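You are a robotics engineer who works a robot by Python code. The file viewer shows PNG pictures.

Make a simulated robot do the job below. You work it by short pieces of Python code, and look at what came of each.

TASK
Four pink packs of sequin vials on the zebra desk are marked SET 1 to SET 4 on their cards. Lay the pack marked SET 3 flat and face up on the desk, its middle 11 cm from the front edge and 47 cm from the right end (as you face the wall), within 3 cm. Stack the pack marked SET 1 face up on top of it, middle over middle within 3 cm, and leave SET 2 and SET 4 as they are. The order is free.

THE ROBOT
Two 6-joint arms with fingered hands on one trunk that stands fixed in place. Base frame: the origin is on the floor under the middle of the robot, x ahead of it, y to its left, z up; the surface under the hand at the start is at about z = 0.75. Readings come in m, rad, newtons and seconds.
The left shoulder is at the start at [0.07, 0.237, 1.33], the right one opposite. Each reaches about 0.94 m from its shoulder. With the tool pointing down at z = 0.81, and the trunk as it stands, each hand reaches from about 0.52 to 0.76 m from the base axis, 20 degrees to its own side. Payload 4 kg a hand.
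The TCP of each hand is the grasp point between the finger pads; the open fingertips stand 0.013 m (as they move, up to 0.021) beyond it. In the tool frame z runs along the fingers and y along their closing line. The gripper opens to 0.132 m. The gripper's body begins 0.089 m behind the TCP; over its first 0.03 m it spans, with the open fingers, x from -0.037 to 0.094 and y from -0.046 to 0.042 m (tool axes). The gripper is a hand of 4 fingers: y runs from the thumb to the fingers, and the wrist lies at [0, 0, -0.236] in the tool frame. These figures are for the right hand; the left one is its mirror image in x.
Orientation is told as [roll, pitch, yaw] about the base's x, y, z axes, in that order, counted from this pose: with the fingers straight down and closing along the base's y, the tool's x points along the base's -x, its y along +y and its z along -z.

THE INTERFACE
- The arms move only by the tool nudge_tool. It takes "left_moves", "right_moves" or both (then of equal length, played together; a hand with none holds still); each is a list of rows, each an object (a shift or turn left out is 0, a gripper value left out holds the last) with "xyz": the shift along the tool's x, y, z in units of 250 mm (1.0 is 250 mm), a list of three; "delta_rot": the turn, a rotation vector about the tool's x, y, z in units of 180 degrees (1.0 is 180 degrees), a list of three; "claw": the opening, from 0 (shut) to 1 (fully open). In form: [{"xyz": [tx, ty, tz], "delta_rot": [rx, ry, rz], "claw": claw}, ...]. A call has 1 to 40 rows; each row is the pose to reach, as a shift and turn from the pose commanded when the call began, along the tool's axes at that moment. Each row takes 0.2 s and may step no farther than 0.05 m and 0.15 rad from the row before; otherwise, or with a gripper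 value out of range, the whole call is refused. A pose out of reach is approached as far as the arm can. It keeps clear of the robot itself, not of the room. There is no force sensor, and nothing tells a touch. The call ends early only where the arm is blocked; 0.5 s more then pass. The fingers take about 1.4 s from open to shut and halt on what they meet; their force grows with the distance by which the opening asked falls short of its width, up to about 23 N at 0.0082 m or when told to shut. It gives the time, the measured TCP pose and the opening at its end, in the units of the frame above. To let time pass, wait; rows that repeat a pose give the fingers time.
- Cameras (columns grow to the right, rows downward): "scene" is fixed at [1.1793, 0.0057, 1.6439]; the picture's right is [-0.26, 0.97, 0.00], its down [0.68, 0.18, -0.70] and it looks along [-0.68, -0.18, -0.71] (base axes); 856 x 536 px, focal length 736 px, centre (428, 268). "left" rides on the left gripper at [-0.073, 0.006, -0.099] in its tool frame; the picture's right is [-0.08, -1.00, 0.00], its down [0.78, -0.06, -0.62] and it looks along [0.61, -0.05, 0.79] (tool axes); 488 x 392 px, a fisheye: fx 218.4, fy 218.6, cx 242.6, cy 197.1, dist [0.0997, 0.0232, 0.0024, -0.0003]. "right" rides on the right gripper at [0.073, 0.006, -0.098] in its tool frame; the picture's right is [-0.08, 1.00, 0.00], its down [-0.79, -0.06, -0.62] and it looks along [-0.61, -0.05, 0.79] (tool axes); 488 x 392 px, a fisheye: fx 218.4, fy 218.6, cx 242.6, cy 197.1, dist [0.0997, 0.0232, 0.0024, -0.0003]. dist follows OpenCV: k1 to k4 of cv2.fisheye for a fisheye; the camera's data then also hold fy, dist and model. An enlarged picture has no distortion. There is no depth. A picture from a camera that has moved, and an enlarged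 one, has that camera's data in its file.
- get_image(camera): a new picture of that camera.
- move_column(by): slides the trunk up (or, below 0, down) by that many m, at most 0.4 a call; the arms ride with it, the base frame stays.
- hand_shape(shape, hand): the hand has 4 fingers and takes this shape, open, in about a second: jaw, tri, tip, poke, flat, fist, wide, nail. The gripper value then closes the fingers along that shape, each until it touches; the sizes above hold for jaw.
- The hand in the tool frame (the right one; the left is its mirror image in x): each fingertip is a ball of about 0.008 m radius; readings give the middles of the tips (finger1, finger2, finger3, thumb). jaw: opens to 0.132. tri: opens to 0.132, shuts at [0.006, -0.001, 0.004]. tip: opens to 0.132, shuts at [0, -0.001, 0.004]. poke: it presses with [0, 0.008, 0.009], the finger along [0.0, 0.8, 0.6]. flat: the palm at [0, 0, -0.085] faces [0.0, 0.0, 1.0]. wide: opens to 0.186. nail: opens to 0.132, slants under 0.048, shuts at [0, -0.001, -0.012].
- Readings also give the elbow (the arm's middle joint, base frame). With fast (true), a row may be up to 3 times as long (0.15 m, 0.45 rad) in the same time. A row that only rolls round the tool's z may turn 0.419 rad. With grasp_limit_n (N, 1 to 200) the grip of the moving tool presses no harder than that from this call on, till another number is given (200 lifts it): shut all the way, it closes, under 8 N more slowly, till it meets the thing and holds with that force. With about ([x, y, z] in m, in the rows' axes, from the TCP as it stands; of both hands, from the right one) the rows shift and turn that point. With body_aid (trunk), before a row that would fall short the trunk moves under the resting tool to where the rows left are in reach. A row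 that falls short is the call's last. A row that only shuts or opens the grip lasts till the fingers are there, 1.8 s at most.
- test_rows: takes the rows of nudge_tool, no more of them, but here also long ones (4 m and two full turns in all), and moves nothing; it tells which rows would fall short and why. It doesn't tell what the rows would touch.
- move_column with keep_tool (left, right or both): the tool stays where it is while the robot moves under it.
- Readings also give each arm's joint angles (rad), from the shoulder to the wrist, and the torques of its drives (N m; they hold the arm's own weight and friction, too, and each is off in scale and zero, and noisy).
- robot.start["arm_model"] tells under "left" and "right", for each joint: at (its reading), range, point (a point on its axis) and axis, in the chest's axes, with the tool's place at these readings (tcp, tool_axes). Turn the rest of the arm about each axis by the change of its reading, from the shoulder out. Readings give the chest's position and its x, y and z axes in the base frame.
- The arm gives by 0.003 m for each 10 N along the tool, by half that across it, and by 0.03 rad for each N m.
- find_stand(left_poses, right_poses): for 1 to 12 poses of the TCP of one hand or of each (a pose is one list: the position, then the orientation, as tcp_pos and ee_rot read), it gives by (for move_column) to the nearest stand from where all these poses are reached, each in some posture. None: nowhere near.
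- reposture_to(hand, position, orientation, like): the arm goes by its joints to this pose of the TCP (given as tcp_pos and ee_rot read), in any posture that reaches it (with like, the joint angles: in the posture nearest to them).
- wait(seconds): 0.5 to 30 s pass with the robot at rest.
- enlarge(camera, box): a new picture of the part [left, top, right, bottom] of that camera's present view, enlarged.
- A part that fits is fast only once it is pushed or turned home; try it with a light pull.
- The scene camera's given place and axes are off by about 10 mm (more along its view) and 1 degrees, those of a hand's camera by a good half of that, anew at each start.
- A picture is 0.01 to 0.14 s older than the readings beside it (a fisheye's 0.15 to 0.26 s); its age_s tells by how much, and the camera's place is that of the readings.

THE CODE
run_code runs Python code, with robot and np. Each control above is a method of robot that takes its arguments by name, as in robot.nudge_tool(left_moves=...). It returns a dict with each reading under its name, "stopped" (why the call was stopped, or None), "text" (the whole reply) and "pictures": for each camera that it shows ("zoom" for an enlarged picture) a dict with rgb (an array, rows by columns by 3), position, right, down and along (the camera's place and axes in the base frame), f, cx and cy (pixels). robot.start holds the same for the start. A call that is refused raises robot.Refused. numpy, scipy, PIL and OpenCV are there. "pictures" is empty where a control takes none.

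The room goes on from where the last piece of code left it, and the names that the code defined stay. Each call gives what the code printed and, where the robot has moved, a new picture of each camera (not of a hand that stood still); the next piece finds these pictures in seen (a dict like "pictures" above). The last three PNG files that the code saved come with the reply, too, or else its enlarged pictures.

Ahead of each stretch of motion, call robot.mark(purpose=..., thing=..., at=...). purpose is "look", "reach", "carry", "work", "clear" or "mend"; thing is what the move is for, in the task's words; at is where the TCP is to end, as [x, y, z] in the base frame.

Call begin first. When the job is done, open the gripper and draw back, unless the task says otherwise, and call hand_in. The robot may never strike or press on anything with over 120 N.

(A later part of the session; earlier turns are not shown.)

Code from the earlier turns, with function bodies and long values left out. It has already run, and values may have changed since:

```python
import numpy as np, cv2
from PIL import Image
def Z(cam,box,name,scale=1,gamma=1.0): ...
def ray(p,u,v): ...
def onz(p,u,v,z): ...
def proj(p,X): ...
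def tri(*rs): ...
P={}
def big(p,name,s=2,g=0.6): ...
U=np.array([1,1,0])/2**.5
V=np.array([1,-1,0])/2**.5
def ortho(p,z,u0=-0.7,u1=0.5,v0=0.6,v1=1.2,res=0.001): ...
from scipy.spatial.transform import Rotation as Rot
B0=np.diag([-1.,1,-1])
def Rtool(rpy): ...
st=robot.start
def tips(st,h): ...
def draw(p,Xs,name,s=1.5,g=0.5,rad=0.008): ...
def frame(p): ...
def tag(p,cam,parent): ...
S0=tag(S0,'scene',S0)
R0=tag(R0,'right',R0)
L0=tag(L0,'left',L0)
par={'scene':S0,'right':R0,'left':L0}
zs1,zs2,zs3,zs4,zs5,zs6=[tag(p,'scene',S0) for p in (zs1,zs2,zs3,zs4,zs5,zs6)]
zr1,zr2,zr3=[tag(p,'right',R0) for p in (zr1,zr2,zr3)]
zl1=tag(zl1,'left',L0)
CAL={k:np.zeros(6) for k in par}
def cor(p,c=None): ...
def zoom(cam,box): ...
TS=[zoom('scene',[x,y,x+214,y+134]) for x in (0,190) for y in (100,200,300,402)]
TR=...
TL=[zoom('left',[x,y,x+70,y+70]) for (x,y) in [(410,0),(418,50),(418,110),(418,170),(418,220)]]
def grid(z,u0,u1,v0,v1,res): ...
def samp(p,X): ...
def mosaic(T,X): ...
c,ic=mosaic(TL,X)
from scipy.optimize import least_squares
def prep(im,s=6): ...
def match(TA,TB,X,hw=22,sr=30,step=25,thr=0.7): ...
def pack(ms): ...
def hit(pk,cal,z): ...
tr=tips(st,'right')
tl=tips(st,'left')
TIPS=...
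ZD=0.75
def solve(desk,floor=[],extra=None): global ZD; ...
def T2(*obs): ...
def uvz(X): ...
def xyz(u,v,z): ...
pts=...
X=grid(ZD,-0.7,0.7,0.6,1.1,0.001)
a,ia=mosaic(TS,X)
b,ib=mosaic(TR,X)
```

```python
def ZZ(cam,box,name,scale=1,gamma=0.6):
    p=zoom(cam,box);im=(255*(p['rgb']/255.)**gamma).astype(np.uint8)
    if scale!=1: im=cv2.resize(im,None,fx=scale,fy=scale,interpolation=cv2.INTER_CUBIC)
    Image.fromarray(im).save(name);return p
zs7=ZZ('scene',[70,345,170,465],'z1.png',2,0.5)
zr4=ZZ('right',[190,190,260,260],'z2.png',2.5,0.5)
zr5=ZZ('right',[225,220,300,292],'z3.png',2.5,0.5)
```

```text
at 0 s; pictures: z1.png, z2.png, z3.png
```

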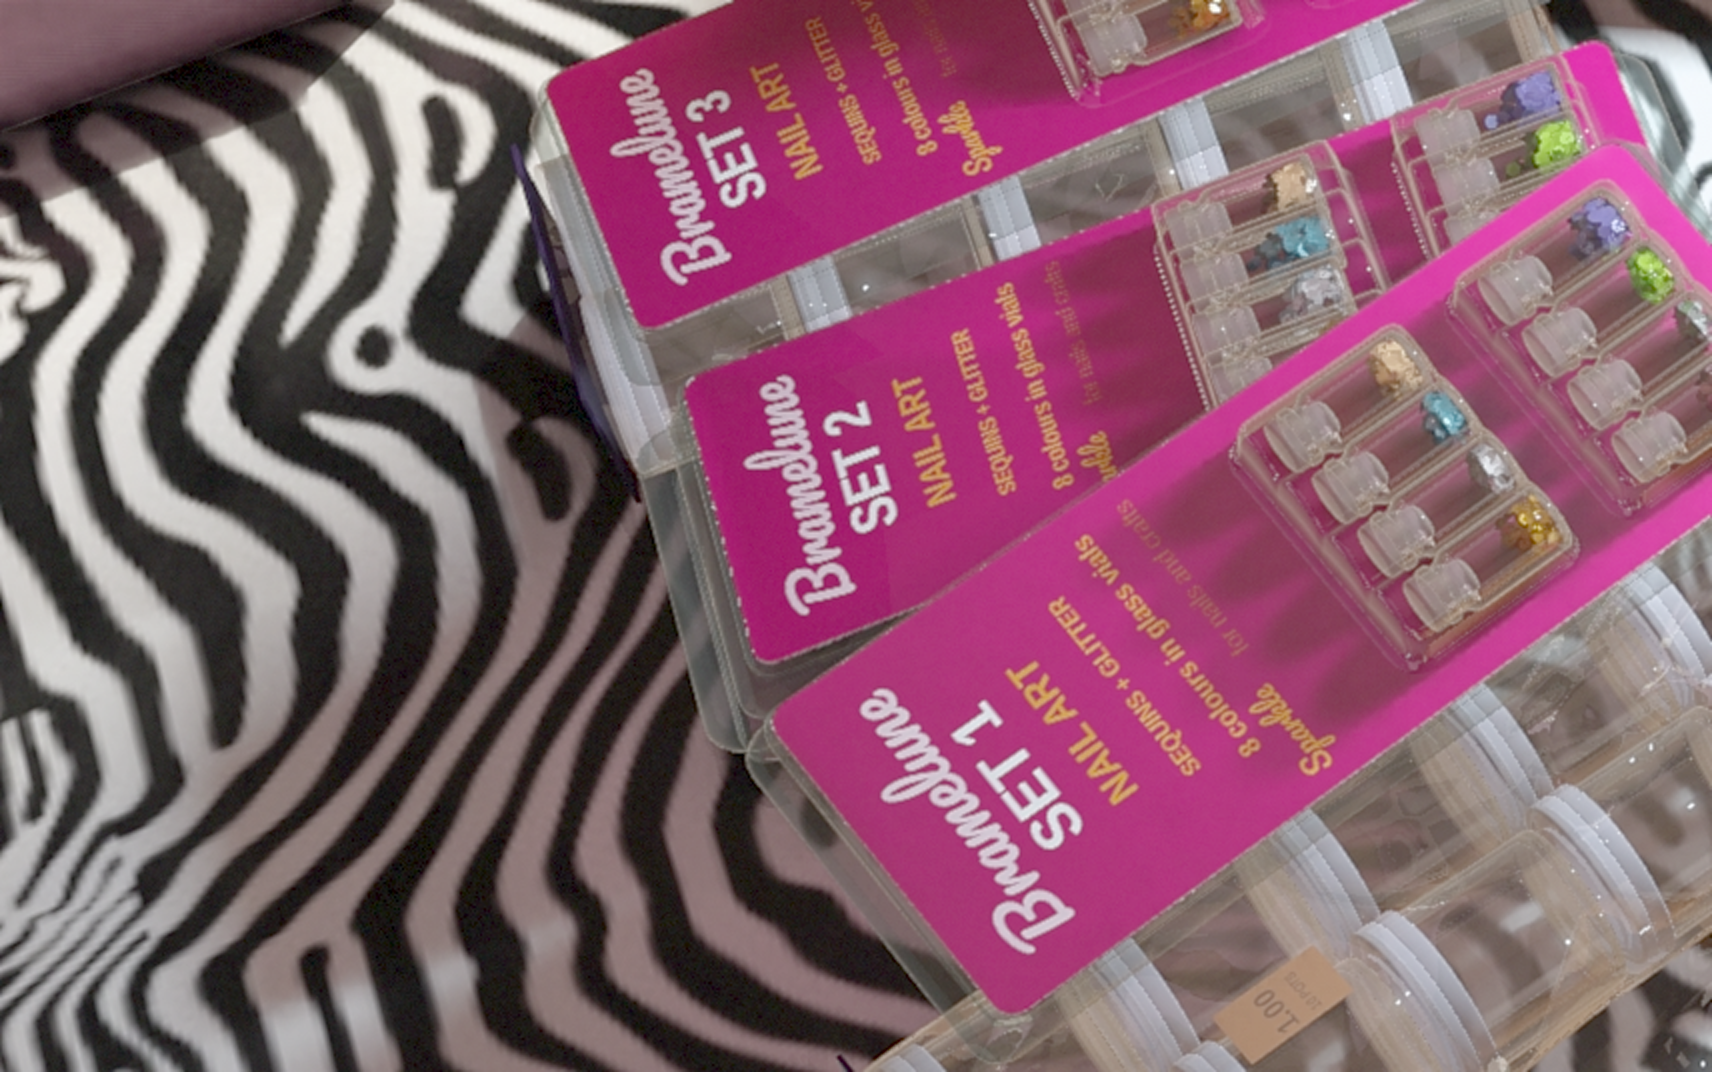

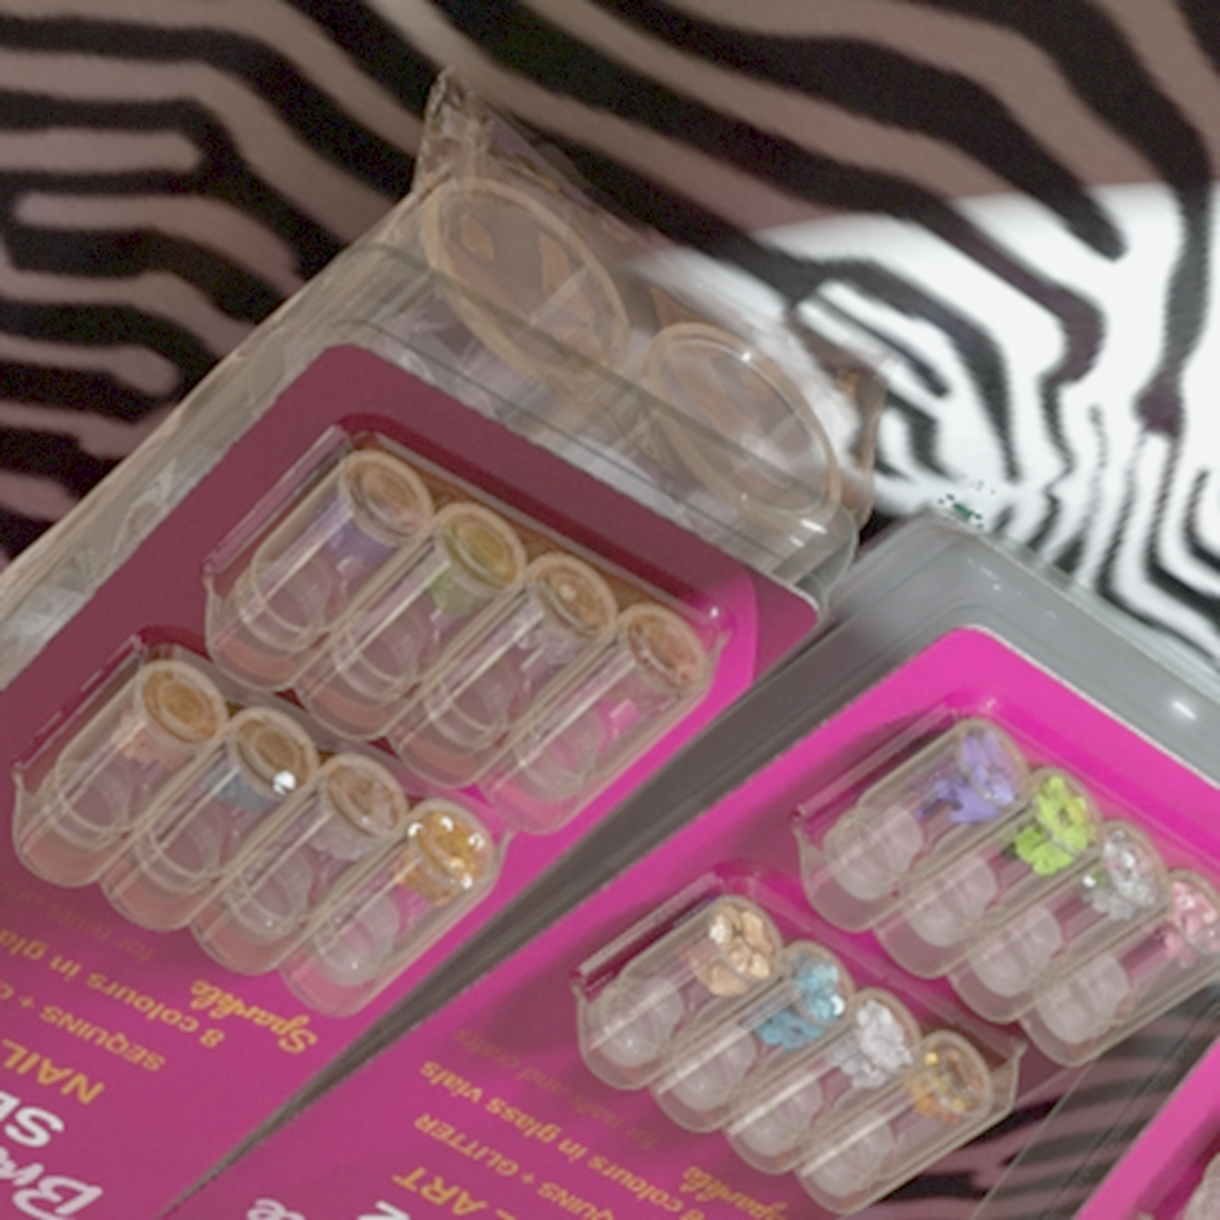

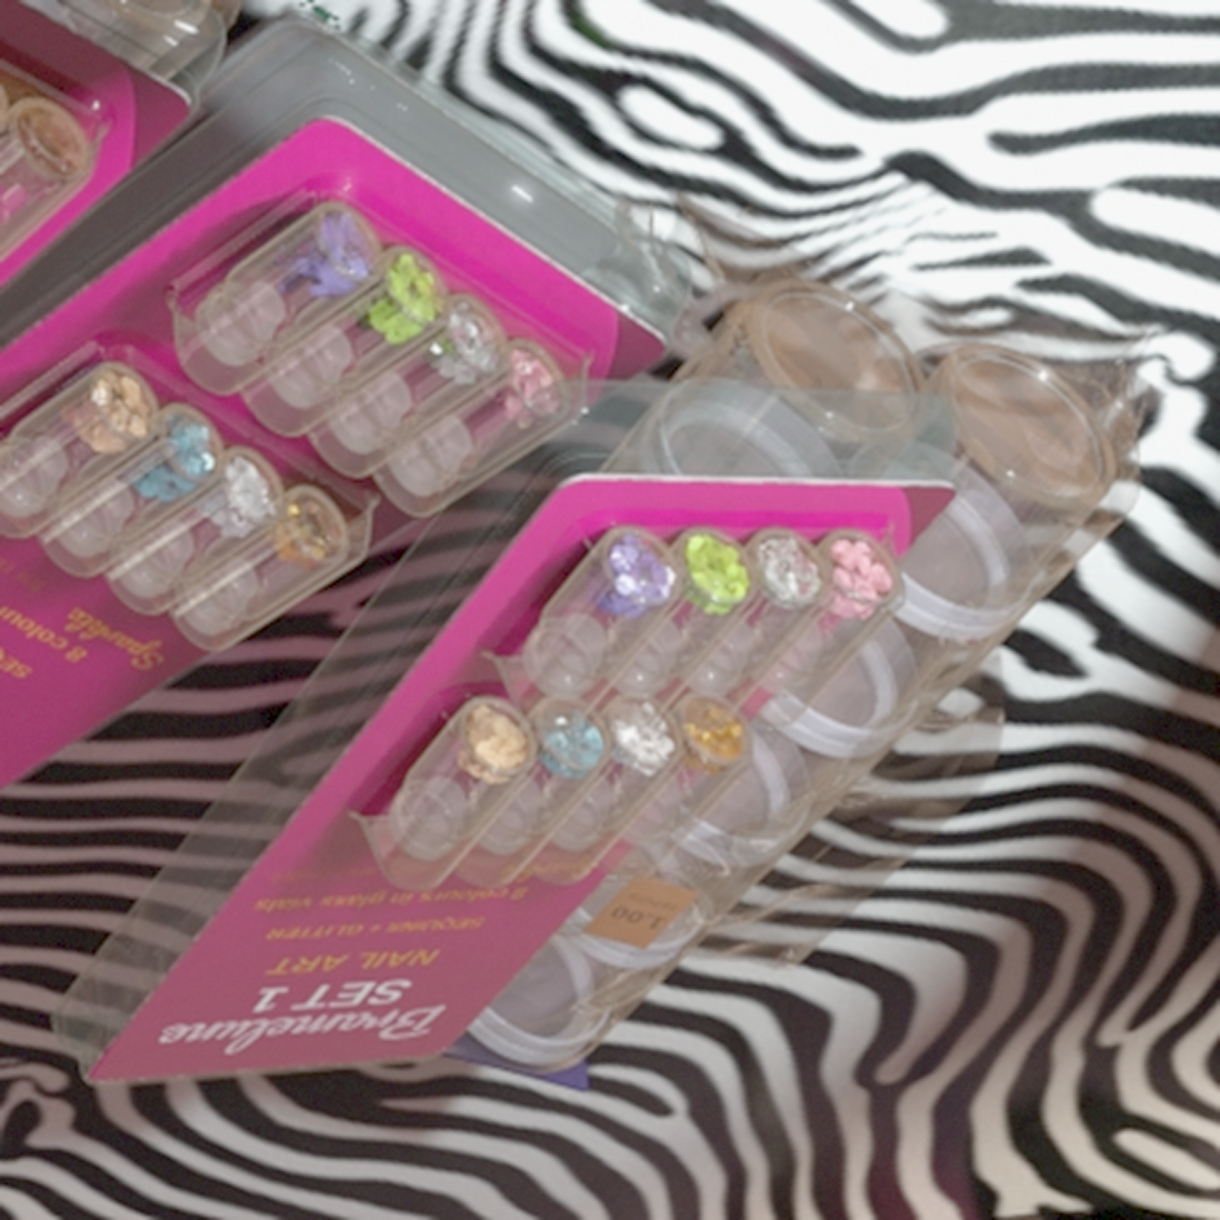

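```python
def packframe(s):
    c=np.mean([P[s+k] for k in('_topL','_topR','_botL','_botR')],0)
    l=(P[s+'_topL']+P[s+'_topR']-P[s+'_botL']-P[s+'_botR']);l/=np.linalg.norm(l)
    w=(P[s+'_topR']+P[s+'_botR']-P[s+'_topL']-P[s+'_botL']);w-=l*(w@l);w/=np.linalg.norm(w)
    n=np.cross(l,w)
    return c,l,w,n
F3=packframe('3');F1=packframe('1');print(F3,F1,sep='\n')
def boxdraw(im,p,s,F,l0,l1,w0,w1,n0,n1,col):
    c,l,w,n=F
    C=np.array([c+a*l+b*w+d*n for d in(n0,n1) for a,b in((l0,w0),(l0,w1),(l1,w1),(l1,w0))])
    q=(proj(cor(p),C)*s).astype(int)
    for i,j in[(0,1),(1,2),(2,3),(3,0),(4,5),(5,6),(6,7),(7,4),(0,4),(1,5),(2,6),(3,7)]:
        cv2.line(im,tuple(int(x) for x in q[i]),tuple(int(x) for x in q[j]),col,1,cv2.LINE_AA)
def over(p,s,Fs,name,g=0.55,extra=None):
    im=cv2.resize((255*(p['rgb']/255.)**g).astype(np.uint8),None,fx=s,fy=s,interpolation=cv2.INTER_CUBIC)
    for F in Fs:
        boxdraw(im,p,s,F,-.074,.074,-.03,.03,-.012,0,(0,255,0))
        boxdraw(im,p,s,F,-.067,-.038,-.024,.024,0,.012,(0,255,255))
        boxdraw(im,p,s,F,-.030,-.001,-.024,.024,0,.012,(0,255,255))
    if extra: extra(im)
    Image.fromarray(im).save(name)
over(zs1,1.5,[F3,F1],'z1.png');over(zr1,3,[F3,F1],'z2.png');over(zs2,1.5,[F3,F1],'z3.png')
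# arm model
AM=robot.start['arm_model']['right']
def fk(q):
    T=np.eye(4);Ts=[]
    for i in range(7):
        a=np.array(AM['axis'][i]);M=np.eye(4)
        if np.linalg.norm(a)>0.5:
            Rm=Rot.from_rotvec(a/np.linalg.norm(a)*(q[i]-AM['at'][i])).as_matrix();pt=np.array(AM['point'][i])
            M[:3,:3]=Rm;M[:3,3]=pt-Rm@pt
        T=T@M;Ts.append(T)
    f=lambda T,p:T[:3,:3]@np.array(p)+T[:3,3]
    return f(T,AM['tcp']),T[:3,:3]@np.array(AM['tool_axes']).T,f(Ts[3],AM['point'][3]),f(Ts[5],AM['point'][5])
rng=np.array(AM['range']);idx=[0,1,3,4,5,6]
def ik(p,Rm,cz,q0):
    def r(x):
        q=np.zeros(7);q[idx]=x;t,Rr,_,_=fk(q)
        return np.r_[t+[0,0,cz]-p,0.2*Rot.from_matrix(Rr@Rm.T).as_rotvec()]
    s=least_squares(r,np.clip(np.array(q0)[idx],rng[idx,0]+1e-4,rng[idx,1]-1e-4),bounds=(rng[idx,0],rng[idx,1]))
    q=np.zeros(7);q[idx]=s.x
    return q,np.linalg.norm(s.fun),fk(q)[2]+[0,0,cz]
def Ryz(y,z):
    z=z/np.linalg.norm(z);y=y-z*(y@z);y/=np.linalg.norm(y);return np.c_[np.cross(y,z),y,z]
def rpy(Rm): return Rot.from_matrix(Rm@B0.T).as_euler('xyz')
TGT=xyz(-0.179,0.738,ZD);print('target',TGT)
q0=st['right_joint angles'];Zd=np.array([0,0,-1.])
cands={'3len':(F3[0],Ryz(-F3[1],-F3[3])),'3wid':(F3[0]-0.02*F3[1],Ryz(F3[2],-F3[3])),
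 '1len':(F1[0],Ryz(-F1[1],-F1[3])),'1wid':(F1[0]-0.02*F1[1],Ryz(F1[2],-F1[3])),
 'Tlen':(TGT+[0,0,.012],Ryz(-V,Zd)),'Twid':(TGT+[0,0,.012],Ryz(U,Zd))}
for k,(p,Rm) in cands.items():
    print(k,p,rpy(Rm),robot.find_stand(right_poses=[list(map(float,np.r_[p,rpy(Rm)]))])['text'])
    for cz in(1.2,1.13,1.08,1.03):
        q,e,el=ik(p,Rm,cz,q0);print('   ',cz,q,round(e,4),el)
```

```text
(array([ 0.6175, -0.5667,  0.7922]), array([ 0.7355, -0.6775,  0.0022]), array([ 0.6775,  0.7355, -0.0023]), array([-0.    ,  0.0032,  1.    ]))
(array([ 0.7079, -0.4652,  0.8015]), array([ 0.8768, -0.4809,  0.0043]), array([ 0.4578,  0.8319, -0.3137]), array([0.1473, 0.277 , 0.9495]))
target [ 0.3953 -0.6484  0.7498]
3len [ 0.6175 -0.5667  0.7922] [-0.0022  0.0023  0.8264] by: -0.3
    1.2 [ 0.7751  0.5768  0.      0.865  -2.74    1.7144  0.3783] 0.0 [ 0.3022 -0.4321  1.0076]
    1.13 [ 0.8236  0.61    0.      0.9795 -2.7246  1.873   0.4022] 0.0 [ 0.3064 -0.442   0.9537]
    1.08 [ 0.8857  0.6244  0.      1.022  -2.7309  1.9735  0.405 ] 0.0 [ 0.3146 -0.4462  0.9206]
    1.03 [ 0.9589  0.6395  0.      1.0222 -2.7293  2.0071  0.3938] 0.0148 [ 0.323  -0.4506  0.8908]
3wid [ 0.6028 -0.5531  0.7922] [-0.0023 -0.0022 -0.7444] by: -0.3
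    1.2 [ 0.6853  0.5911  0.      1.0097 -2.6894  1.765   2.0075] 0.0 [ 0.2822 -0.4364  0.9897]
    1.13 [ 0.7435  0.627   0.      1.1103 -2.6675  1.9184  2.0329] 0.0 [ 0.2891 -0.4469  0.9379]
    1.08 [ 0.8033  0.6469  0.      1.1524 -2.6582  2.0071  2.0404] 0.0029 [ 0.2972 -0.4527  0.9043]
    1.03 [ 0.8138  0.7032  0.      1.2314 -2.5645  2.0071  2.0779] 0.0248 [ 0.2899 -0.4684  0.8653]
1len [ 0.7079 -0.4652  0.8015] [-0.0045  0.3191  1.0677] by: None
    1.2 [ 0.8595  0.3968  0.      0.8565 -2.8623  1.6895  0.2364] 0.0755 [ 0.3405 -0.3752  1.0082]
    1.13 [ 0.9095  0.4138  0.      0.964  -2.8623  1.8451  0.2529] 0.0747 [ 0.3479 -0.3808  0.9535]
    1.08 [ 0.961   0.4235  0.      1.014  -2.8623  1.9405  0.2579] 0.0755 [ 0.3554 -0.384   0.9189]
    1.03 [ 1.0256  0.4312  0.      1.0343 -2.8623  2.0071  0.2549] 0.0778 [ 0.3643 -0.3864  0.8882]
1wid [ 0.6904 -0.4556  0.8014] [-0.3191 -0.0043 -0.5017] by: None
    1.2 [ 0.8098  0.3941  0.      0.9484 -2.8623  1.7531  1.8371] 0.0706 [ 0.3309 -0.3743  0.9948]
    1.13 [ 0.8649  0.411   0.      1.0499 -2.8623  1.9066  1.8512] 0.0696 [ 0.34   -0.3798  0.941 ]
    1.08 [ 0.9199  0.4205  0.      1.0962 -2.8623  2.0018  1.8547] 0.0703 [ 0.3489 -0.383   0.907 ]
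    1.03 [ 0.9892  0.4289  0.      1.0854 -2.8623  2.0071  1.8372] 0.0751 [ 0.3592 -0.3857  0.8774]
Tlen [ 0.3953 -0.6484  0.7618] [0.     0.     0.7854] by: -0.1
    1.2 [-0.2688  1.313   0.      1.4643 -1.7987  1.2766  0.6776] 0.0 [ 0.0755 -0.5832  1.1039]
    1.13 [-0.3755  1.5709  0.      1.4963 -1.5366  1.2424  0.7036] 0.0123 [ 0.0987 -0.5951  1.1189]
    1.08 [-0.2365  1.5709  0.      1.4882 -1.5429  1.4189  0.6988] 0.0221 [ 0.1    -0.5951  1.0731]
    1.03 [-0.0958  1.5709  0.      1.4837 -1.5528  1.5795  0.6974] 0.0274 [ 0.1007 -0.5951  1.0274]
Twid [ 0.3953 -0.6484  0.7618] [ 0.      0.     -0.7854] by: -0.1
    1.2 [-0.2684  1.3127  0.      1.4641 -1.7989  1.2768  2.2483] 0.0 [ 0.0755 -0.5832  1.1039]
    1.13 [-0.3755  1.5708  0.      1.4963 -1.5366  1.2423  2.2743] 0.0123 [ 0.0987 -0.5951  1.1189]
    1.08 [-0.2365  1.5709  0.      1.4882 -1.5429  1.4188  2.2695] 0.0221 [ 0.1    -0.5951  1.0731]
    1.03 [-0.0958  1.5709  0.      1.4837 -1.5528  1.5794  2.2681] 0.0273 [ 0.1007 -0.5951  1.0274]
at 0 s; pictures: scene, z1.png, z2.png, z3.png
```

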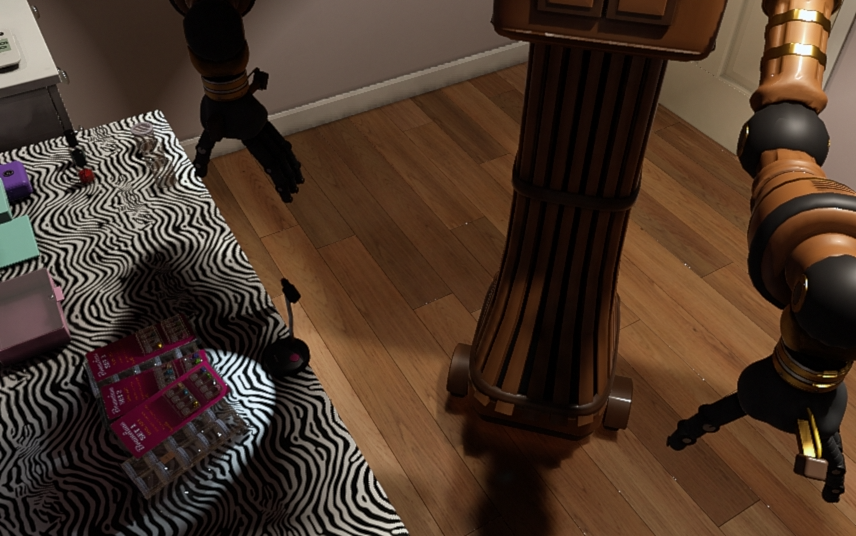

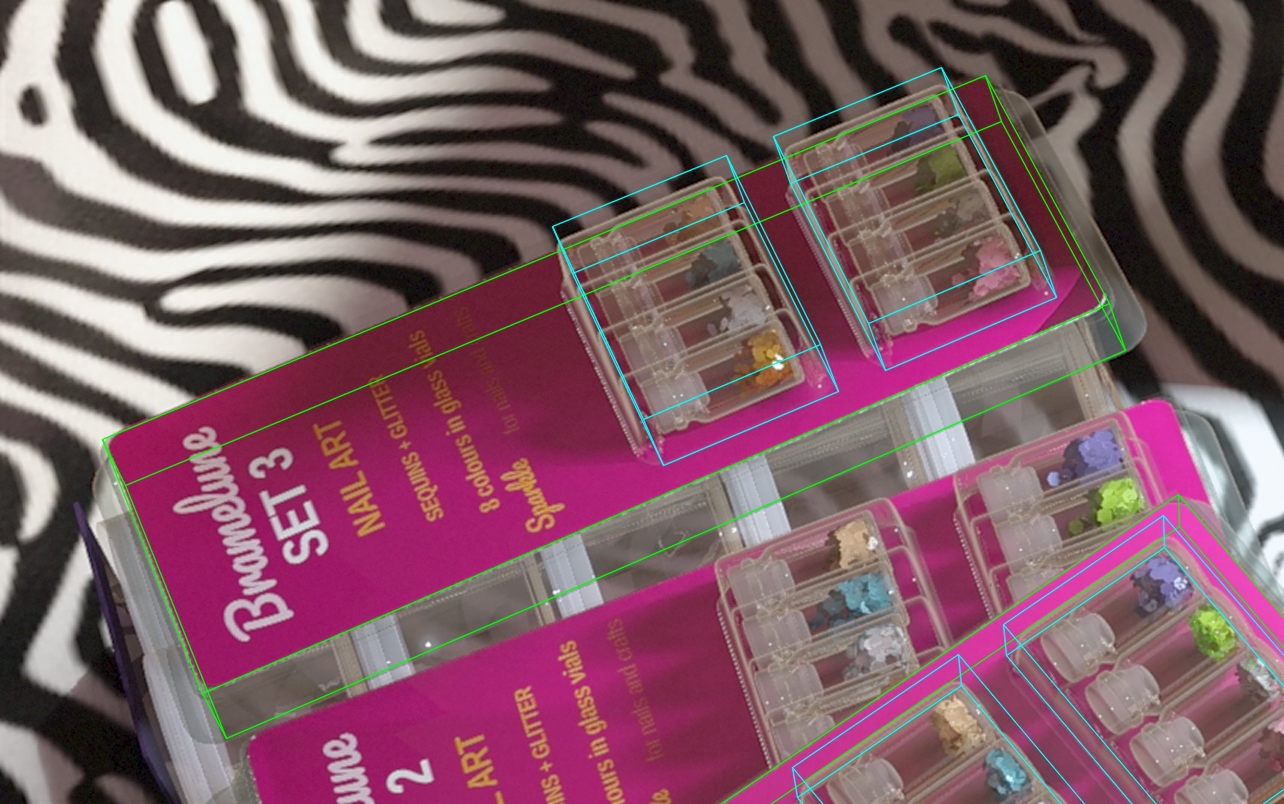

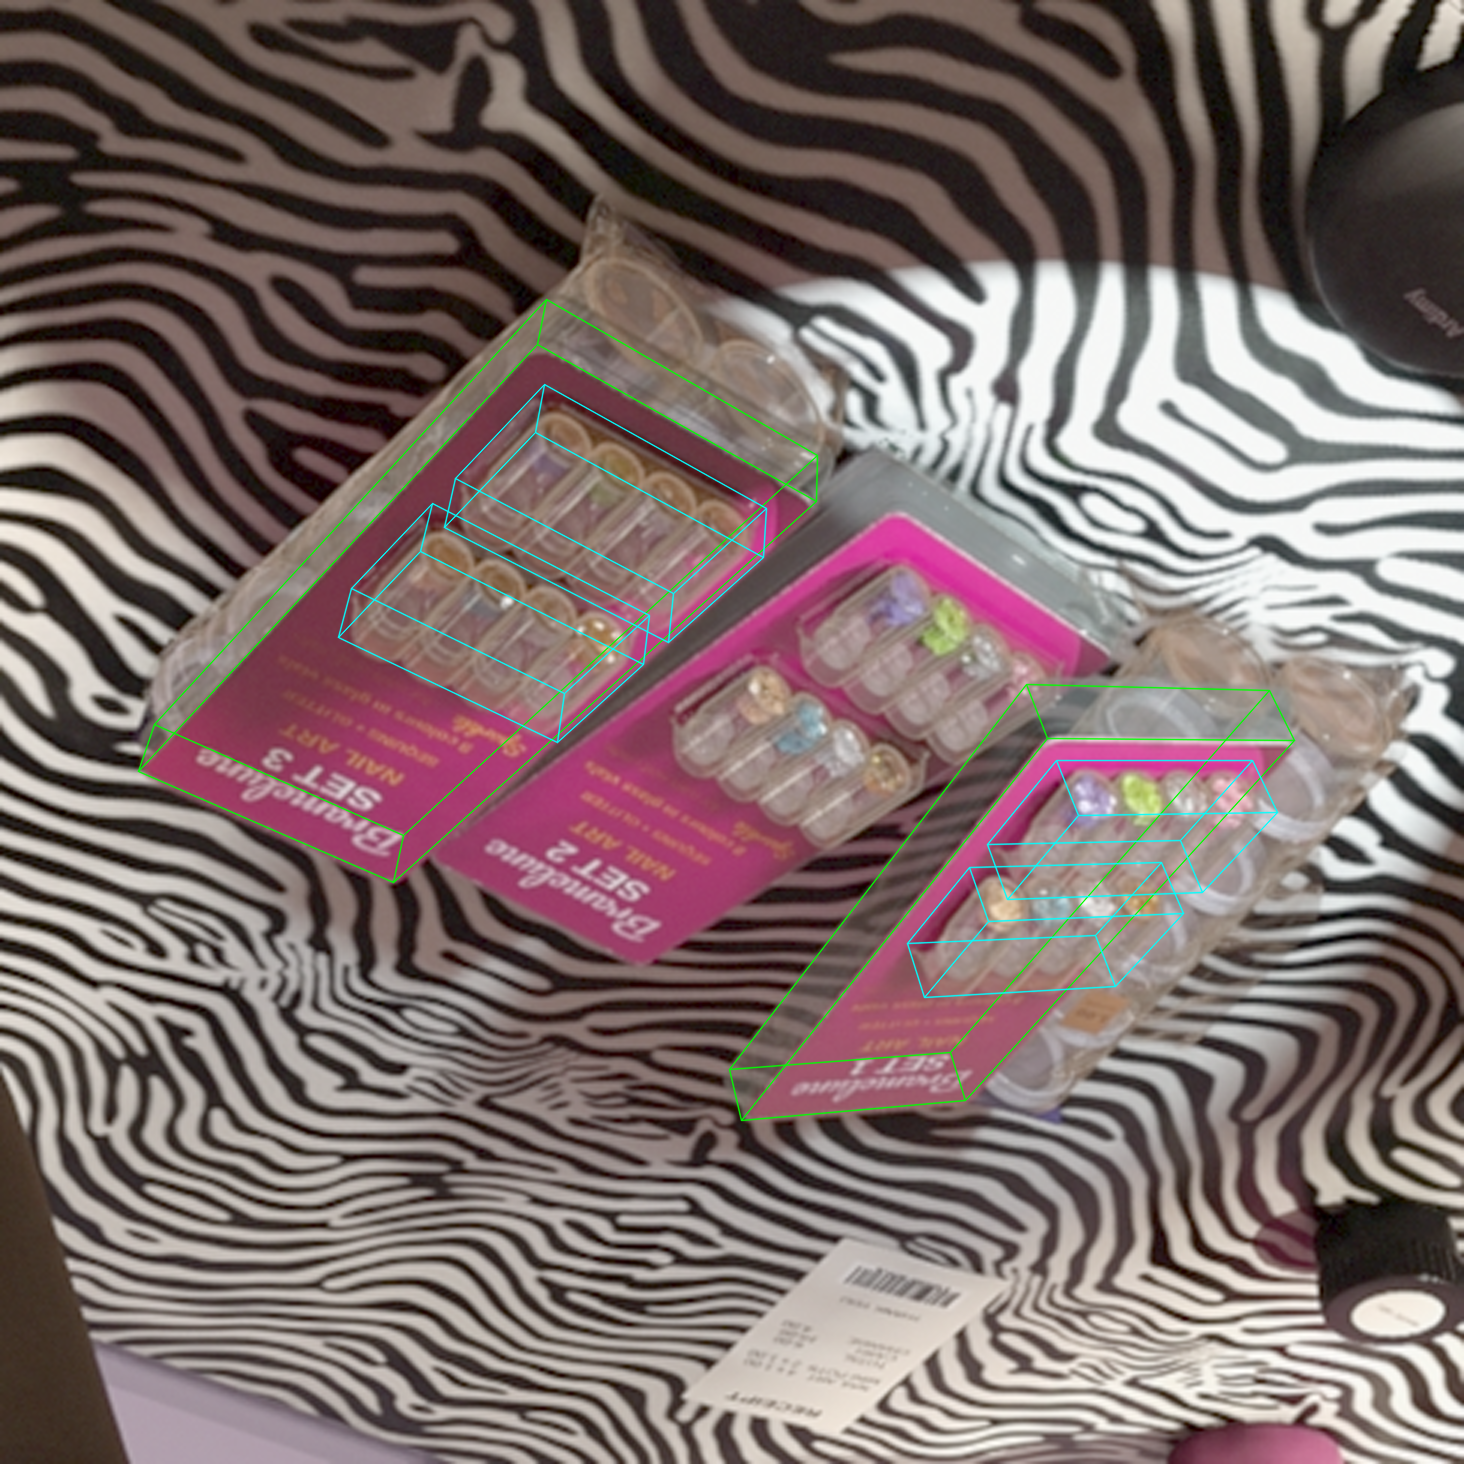

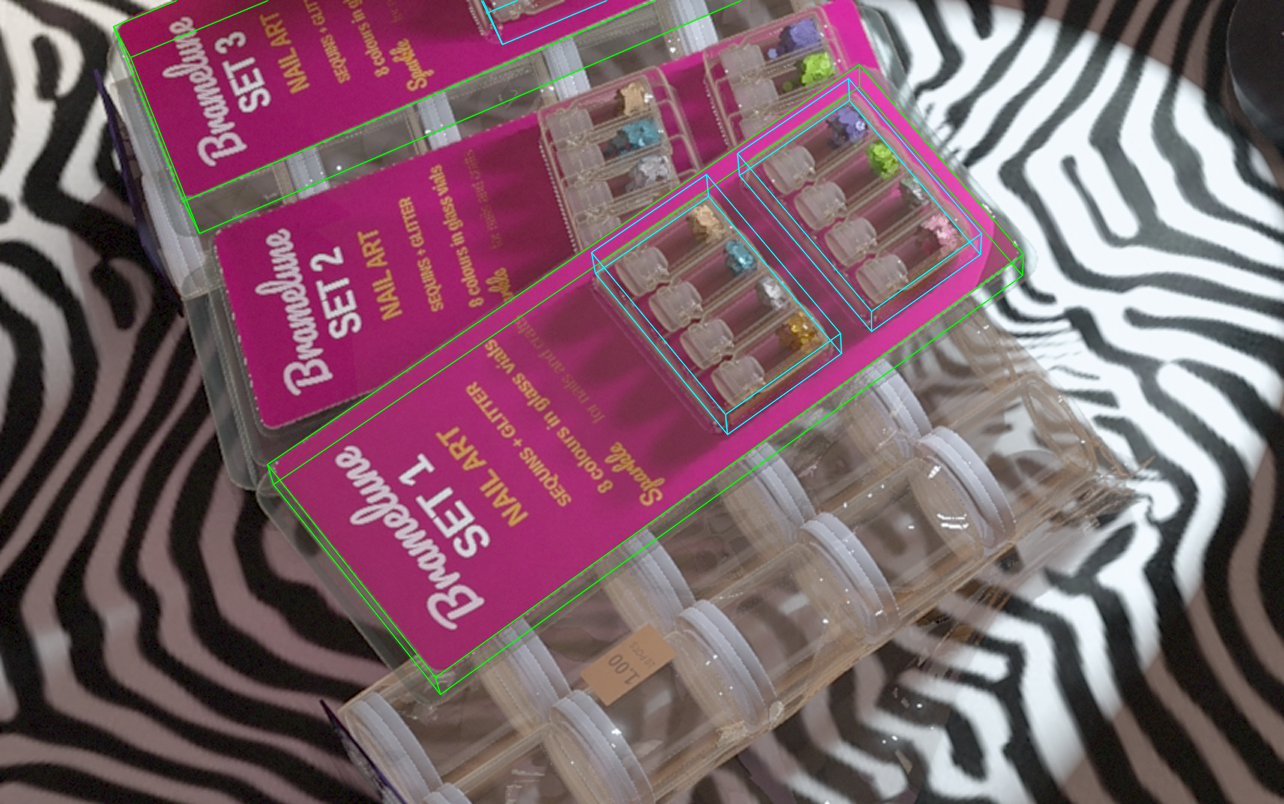

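```python
def fs(*prs):
    return robot.find_stand(right_poses=[list(map(float,np.r_[p,rpy(Rm)])) for p,Rm in prs])['text']
def rot(ax,deg): return Rot.from_rotvec(np.array(ax)/np.linalg.norm(ax)*np.radians(deg)).as_matrix()
def rows_to(p0,R0_,poses,claws=None):
    out=[]
    for i,(p,Rm) in enumerate(poses):
        d={'xyz':[float(x) for x in R0_.T@(p-p0)/0.25],'delta_rot':[float(x) for x in Rot.from_matrix(R0_.T@Rm).as_rotvec()/np.pi]}
        if claws is not None and claws[i] is not None: d['claw']=float(claws[i])
        out.append(d)
    return out
pc=np.array(st['right_tcp_pos']);Rc=Rtool(st['right_ee_rot'])
for k,(p,Rm) in cands.items():
    print(k,robot.test_rows(right_moves=rows_to(pc,Rc,[(p,Rm)]))['text'])
qflip=np.array([0.9,0.4,0,0.8,0.3,-1.7,-1.3])
c,l,w,n=F1
for roll in (0,9,18):   # roll taken off the pack's tilt
    for lean in (0,10,20,30):
        Rm=rot(l,-roll)@Ryz(w,-n)
        if Rm[2,2]>Ryz(w,-n)[2,2]+1e-6: Rm=rot(l,roll)@Ryz(w,-n)
        Ra=rot(Rm[:,1],lean)@Rm
        if Ra[:,2]@l<-1e-6: Ra=rot(Rm[:,1],-lean)@Rm
        p=c-0.02*l
        print('roll off',roll,'lean',lean,Ra[:,2],fs((p,Ra)))
        for cz in (1.23,1.18,1.13):
            a=ik(p,Ra,cz,q0);b=ik(p,Ra,cz,qflip)
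            print('    ',cz,np.round(a[0],2),round(a[1],3),'|',np.round(b[0],2),round(b[1],3))
```

```text
3len right hand would fall short: row 1 (row 1: joint 4 at its end (1 is at the shoulder); short by 0.004 m and 0.0 rad; the last pose is in reach with the trunk moved by -0.05 m; with body_aid the robot looks for a place from which the rows are in reach)
right fingertips at the last pose, as now bent (base frame): [[0.548, -0.533, 0.788], [0.564, -0.516, 0.788], [0.579, -0.499, 0.788], [0.673, -0.617, 0.789]]
3wid every row is in reach
right fingertips at the last pose, as now bent (base frame): [[0.637, -0.483, 0.788], [0.653, -0.498, 0.788], [0.67, -0.514, 0.788], [0.553, -0.608, 0.789]]
1len right hand would fall short: row 1 (row 1: joint 4 at its end (1 is at the shoulder); short by 0.176 m and 0.559 rad; the last pose is in reach with the trunk moved by -0.2 m; with body_aid the robot looks for a place from which the rows are in reach)
right fingertips at the last pose, as now bent (base frame): [[0.632, -0.45, 0.805], [0.643, -0.431, 0.797], [0.653, -0.412, 0.79], [0.774, -0.502, 0.799]]
1wid right hand would fall short: row 1 (row 1: joint 4 at its end (1 is at the shoulder); short by 0.164 m and 0.297 rad; the last pose is in reach with the trunk moved by -0.1 m; with body_aid the robot looks for a place from which the rows are in reach)
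right fingertips at the last pose, as now bent (base frame): [[0.704, -0.384, 0.774], [0.724, -0.395, 0.774], [0.744, -0.406, 0.775], [0.656, -0.519, 0.822]]
Tlen every row is in reach
right fingertips at the last pose, as now bent (base frame): [[0.327, -0.612, 0.757], [0.344, -0.596, 0.757], [0.36, -0.58, 0.757], [0.449, -0.701, 0.758]]
Twid every row is in reach
right fingertips at the last pose, as now bent (base frame): [[0.432, -0.58, 0.757], [0.448, -0.596, 0.757], [0.464, -0.612, 0.757], [0.343, -0.702, 0.758]]
roll off 0 lean 0 [-0.1473 -0.277  -0.9495] by: None
     1.23 [ 0.8   0.39  0.    0.89 -2.86  1.68  1.83] 0.072 | [ 1.18  0.22  0.    0.18 -0.22 -1.46 -1.24] 0.001
     1.18 [ 0.82  0.4   0.    0.98 -2.86  1.8   1.84] 0.07 | [ 1.06  0.23  0.    0.55 -0.2  -1.71 -1.3 ] 0.0
     1.13 [ 0.86  0.41  0.    1.05 -2.86  1.91  1.85] 0.07 | [ 1.07  0.24  0.    0.67 -0.2  -1.84 -1.33] 0.0
roll off 0 lean 10 [ 0.0072 -0.3563 -0.9343] by: -0.3
     1.23 [ 0.68  0.4   0.    1.07 -2.86  1.61  1.82] 0.07 | [ 0.84  0.22  0.    0.82 -0.21 -1.6  -1.27] 0.0
     1.18 [ 0.71  0.42  0.    1.16 -2.86  1.73  1.83] 0.068 | [ 0.85  0.23  0.    0.94 -0.21 -1.73 -1.31] 0.0
     1.13 [ 0.76  0.43  0.    1.23 -2.86  1.84  1.84] 0.067 | [ 0.89  0.24  0.    1.01 -0.21 -1.84 -1.34] 0.0
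roll off 0 lean 20 [ 0.1614 -0.4248 -0.8908] by: -0.3
     1.23 [ 0.57  0.42  0.    1.23 -2.86  1.51  1.81] 0.07 | [ 0.68  0.22  0.    1.08 -0.25 -1.54 -1.26] 0.0
     1.18 [ 0.6   0.44  0.    1.32 -2.86  1.63  1.83] 0.068 | [ 0.71  0.23  0.    1.17 -0.24 -1.66 -1.3 ] 0.0
     1.13 [ 0.65  0.45  0.    1.39 -2.86  1.74  1.83] 0.066 | [ 0.75  0.24  0.    1.24 -0.24 -1.76 -1.34] 0.0
roll off 0 lean 30 [ 0.3108 -0.4803 -0.8202] by: -0.3
     1.23 [ 0.46  0.44  0.    1.35 -2.86  1.38  1.8 ] 0.072 | [ 0.55  0.21  0.    1.25 -0.29 -1.42 -1.24] 0.0
     1.18 [ 0.5   0.46  0.    1.45 -2.86  1.5   1.82] 0.069 | [ 0.58  0.23  0.    1.34 -0.28 -1.54 -1.29] 0.0
     1.13 [ 0.54  0.48  0.    1.52 -2.86  1.61  1.83] 0.067 | [ 0.63  0.24  0.    1.41 -0.27 -1.65 -1.33] 0.0
roll off 9 lean 0 [-0.0739 -0.1435 -0.9869] by: None
     1.23 [ 0.83  0.38  0.    0.82 -2.86  1.65  1.82] 0.042 | [ 1.01  0.28  0.    0.52 -0.01 -1.58 -1.31] 0.0
     1.18 [ 0.86  0.39  0.    0.92 -2.86  1.77  1.83] 0.041 | [ 1.    0.29  0.    0.69 -0.   -1.74 -1.32] 0.0
     1.13 [ 0.9   0.4   0.    0.98 -2.86  1.88  1.85] 0.04 | [ 1.03  0.3   0.    0.78 -0.   -1.86 -1.33] 0.0
roll off 9 lean 10 [ 0.0795 -0.2248 -0.9712] by: -0.2
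     1.23 [ 0.7   0.39  0.    1.04 -2.86  1.59  1.84] 0.04 | [ 0.79  0.28  0.    0.92 -0.01 -1.6  -1.28] 0.0
     1.18 [ 0.73  0.4   0.    1.13 -2.86  1.71  1.86] 0.039 | [ 0.81  0.3   0.    1.02 -0.   -1.73 -1.29] 0.0
     1.13 [ 0.78  0.42  0.    1.19 -2.86  1.82  1.86] 0.038 | [ 0.86  0.31  0.    1.08 -0.   -1.83 -1.31] 0.0
roll off 9 lean 20 [ 0.2304 -0.2993 -0.9259] by: -0.3
     1.23 [ 0.58  0.41  0.    1.21 -2.86  1.49  1.86] 0.042 | [ 0.64  0.29  0.    1.15 -0.04 -1.52 -1.24] 0.0
     1.18 [ 0.61  0.42  0.    1.3  -2.86  1.61  1.88] 0.04 | [ 0.67  0.3   0.    1.24 -0.03 -1.64 -1.26] 0.0
     1.13 [ 0.66  0.44  0.    1.37 -2.86  1.72  1.88] 0.038 | [ 0.72  0.31  0.    1.3  -0.02 -1.75 -1.28] 0.0
roll off 9 lean 30 [ 0.3744 -0.3647 -0.8525] by: -0.2
     1.23 [ 0.46  0.43  0.    1.35 -2.86  1.36  1.88] 0.046 | [ 0.51  0.28  0.    1.31 -0.09 -1.4  -1.2 ] 0.0
     1.18 [ 0.5   0.45  0.    1.44 -2.86  1.48  1.89] 0.044 | [ 0.55  0.3   0.    1.4  -0.08 -1.52 -1.23] 0.0
     1.13 [ 0.55  0.47  0.    1.51 -2.86  1.59  1.9 ] 0.041 | [ 0.6   0.32  0.    1.46 -0.06 -1.63 -1.25] 0.0
roll off 18 lean 0 [ 0.0014 -0.0064 -1.    ] by: -0.2
     1.23 [ 0.89  0.37  0.    0.72 -2.86  1.62  1.8 ] 0.013 | [ 0.95  0.34  0.    0.63  0.19 -1.6  -1.34] 0.0
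     1.18 [ 0.91  0.38  0.    0.83 -2.86  1.75  1.82] 0.011 | [ 0.95  0.35  0.    0.77  0.2  -1.74 -1.33] 0.0
     1.13 [ 0.95  0.39  0.    0.9  -2.86  1.86  1.83] 0.011 | [ 0.98  0.37  0.    0.85  0.2  -1.85 -1.32] 0.0
roll off 18 lean 10 [ 0.1536 -0.0898 -0.984 ] by: -0.3
     1.23 [ 0.72  0.38  0.    1.   -2.86  1.57  1.86] 0.011 | [ 0.74  0.35  0.    0.98  0.2  -1.58 -1.27] 0.0
     1.18 [ 0.75  0.39  0.    1.09 -2.86  1.69  1.88] 0.009 | [ 0.77  0.37  0.    1.07  0.21 -1.7  -1.26] 0.0
     1.13 [ 0.8   0.41  0.    1.15 -2.86  1.8   1.89] 0.009 | [ 0.82  0.38  0.    1.13  0.22 -1.81 -1.26] 0.0
roll off 18 lean 20 [ 0.3011 -0.1705 -0.9382] by: -0.3
     1.23 [ 0.58  0.4   0.    1.21 -2.86  1.47  1.91] 0.014 | [ 0.6   0.36  0.    1.2   0.17 -1.48 -1.21] 0.0
     1.18 [ 0.62  0.41  0.    1.29 -2.86  1.59  1.93] 0.012 | [ 0.63  0.38  0.    1.28  0.19 -1.6  -1.21] 0.0
     1.13 [ 0.67  0.43  0.    1.35 -2.86  1.7   1.93] 0.01 | [ 0.69  0.39  0.    1.34  0.2  -1.72 -1.21] 0.0
roll off 18 lean 30 [ 0.4396 -0.246  -0.8639] by: -0.2
     1.23 [ 0.46  0.42  0.    1.35 -2.86  1.33  1.95] 0.021 | [ 0.47  0.35  0.    1.35  0.11 -1.35 -1.15] 0.0
     1.18 [ 0.49  0.44  0.    1.44 -2.86  1.45  1.97] 0.018 | [ 0.51  0.38  0.    1.43  0.13 -1.47 -1.16] 0.0
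     1.13 [ 0.55  0.46  0.    1.51 -2.86  1.57  1.98] 0.016 | [ 0.56  0.4   0.    1.5   0.15 -1.59 -1.16] 0.0
at 0 s; pictures: scene
```

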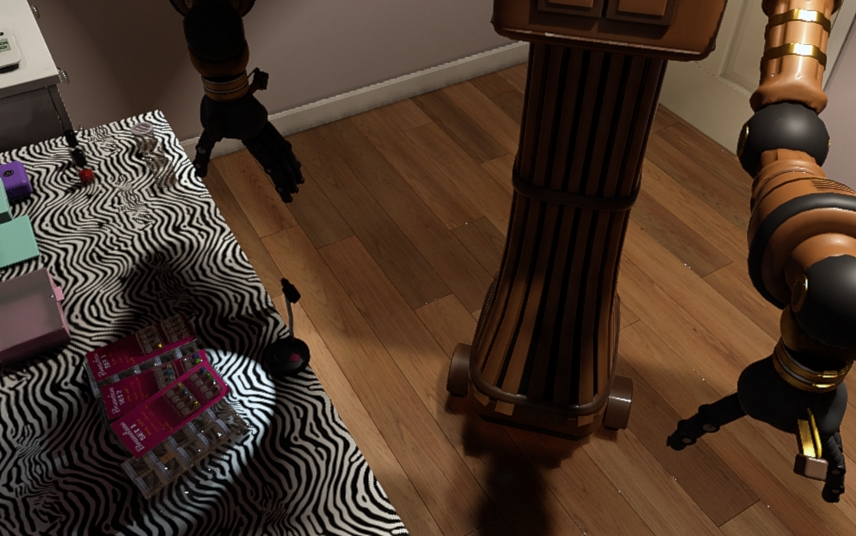

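```python
za=zoom('scene',[700,0,856,400])
AL=robot.start['arm_model']['left']
im=cv2.resize((255*(za['rgb']/255.)**0.55).astype(np.uint8),None,fx=2,fy=2,interpolation=cv2.INTER_CUBIC)
wr=np.array(AL['point'][5])+[0,0,1.33];ax=np.array(AL['axis'][4])
for d in (0,0.08,0.14,0.2,0.26,0.32):
    C=wr+ax*d;e1=np.array([0,1.,0]);e2=np.cross(ax,e1)
    for rr,col in((0.05,(0,255,0)),):
        q=proj(cor(za),np.array([C+rr*(np.cos(t)*e1+np.sin(t)*e2) for t in np.linspace(0,6.283,40)]))*2
        cv2.polylines(im,[q.astype(np.int32)],True,col,1)
Image.fromarray(im).save('z1.png')
for z in (0.89,0.90,0.91,0.92): print(z,uvz(onz(cor(zs3),716/1.5,208/1.5,z)),uvz(onz(cor(zs3),640/1.5,122/1.5,z)))
c,l,w,n=F3
R3=Ryz(l,Zd)
for zz in (0.98,):
    pA=np.r_[c[:2],zz]
    q1,e,el=ik(pA,R3,1.33,[0.8,0.6,0,0.9,0.4,-1.7,0.4]);print(q1,e,el,rpy(R3))
    for t in np.linspace(0,1,11):
        q=np.array(q0)*(1-t)+q1*t;tp,Rm,el,wr=fk(q);tp=tp+[0,0,1.33]
        d=pA-pc;s=np.clip((tp-pc)@d/(d@d),0,1)
        print(round(t,1),uvz(tp),'off line',round(np.linalg.norm(tp-pc-s*d),3),'wrist',uvz(wr+[0,0,1.33]))
```

```text
0.89 [0.15   0.6216 0.89  ] [0.1191 0.6255 0.89  ]
0.9 [0.1592 0.6243 0.9   ] [0.1288 0.6282 0.9   ]
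0.91 [0.1685 0.627  0.91  ] [0.1384 0.6309 0.91  ]
0.92 [0.1777 0.6298 0.92  ] [0.1481 0.6335 0.92  ]
[ 0.8131  0.606   0.      0.9618  0.4191 -1.8472  0.3989] 1.0589106731444207e-07 [ 0.3051 -0.4408  1.1506] [ 0.      0.     -2.3152]
0.0 [-0.0562  0.614   0.955 ] off line 0.001 wrist [-0.0561  0.6142  1.1913]
0.1 [0.0442 0.6503 0.9914] off line 0.084 wrist [-0.065   0.6493  1.201 ]
0.2 [0.1149 0.7153 1.0702] off line 0.155 wrist [-0.0739  0.6811  1.2081]
0.3 [0.1318 0.8007 1.1648] off line 0.211 wrist [-0.0811  0.71    1.2122]
0.4 [0.0919 0.8909 1.2396] off line 0.271 wrist [-0.0848  0.7361  1.2132]
0.5 [0.0154 0.9677 1.2653] off line 0.314 wrist [-0.0831  0.7597  1.2118]
0.6 [-0.0619  1.0158  1.232 ] off line 0.324 wrist [-0.0748  0.781   1.2091]
0.7 [-0.1056  1.0254  1.1539] off line 0.293 wrist [-0.0589  0.7998  1.2065]
0.8 [-0.0972  0.994   1.0635] off line 0.222 wrist [-0.035   0.8159  1.2057]
0.9 [-0.0418  0.9271  0.9972] off line 0.12 wrist [-0.0031  0.8287  1.2085]
1.0 [0.0359 0.8373 0.98  ] off line 0.0 wrist [0.0359 0.8373 1.2163]
at 0 s; pictures: z1.png
```

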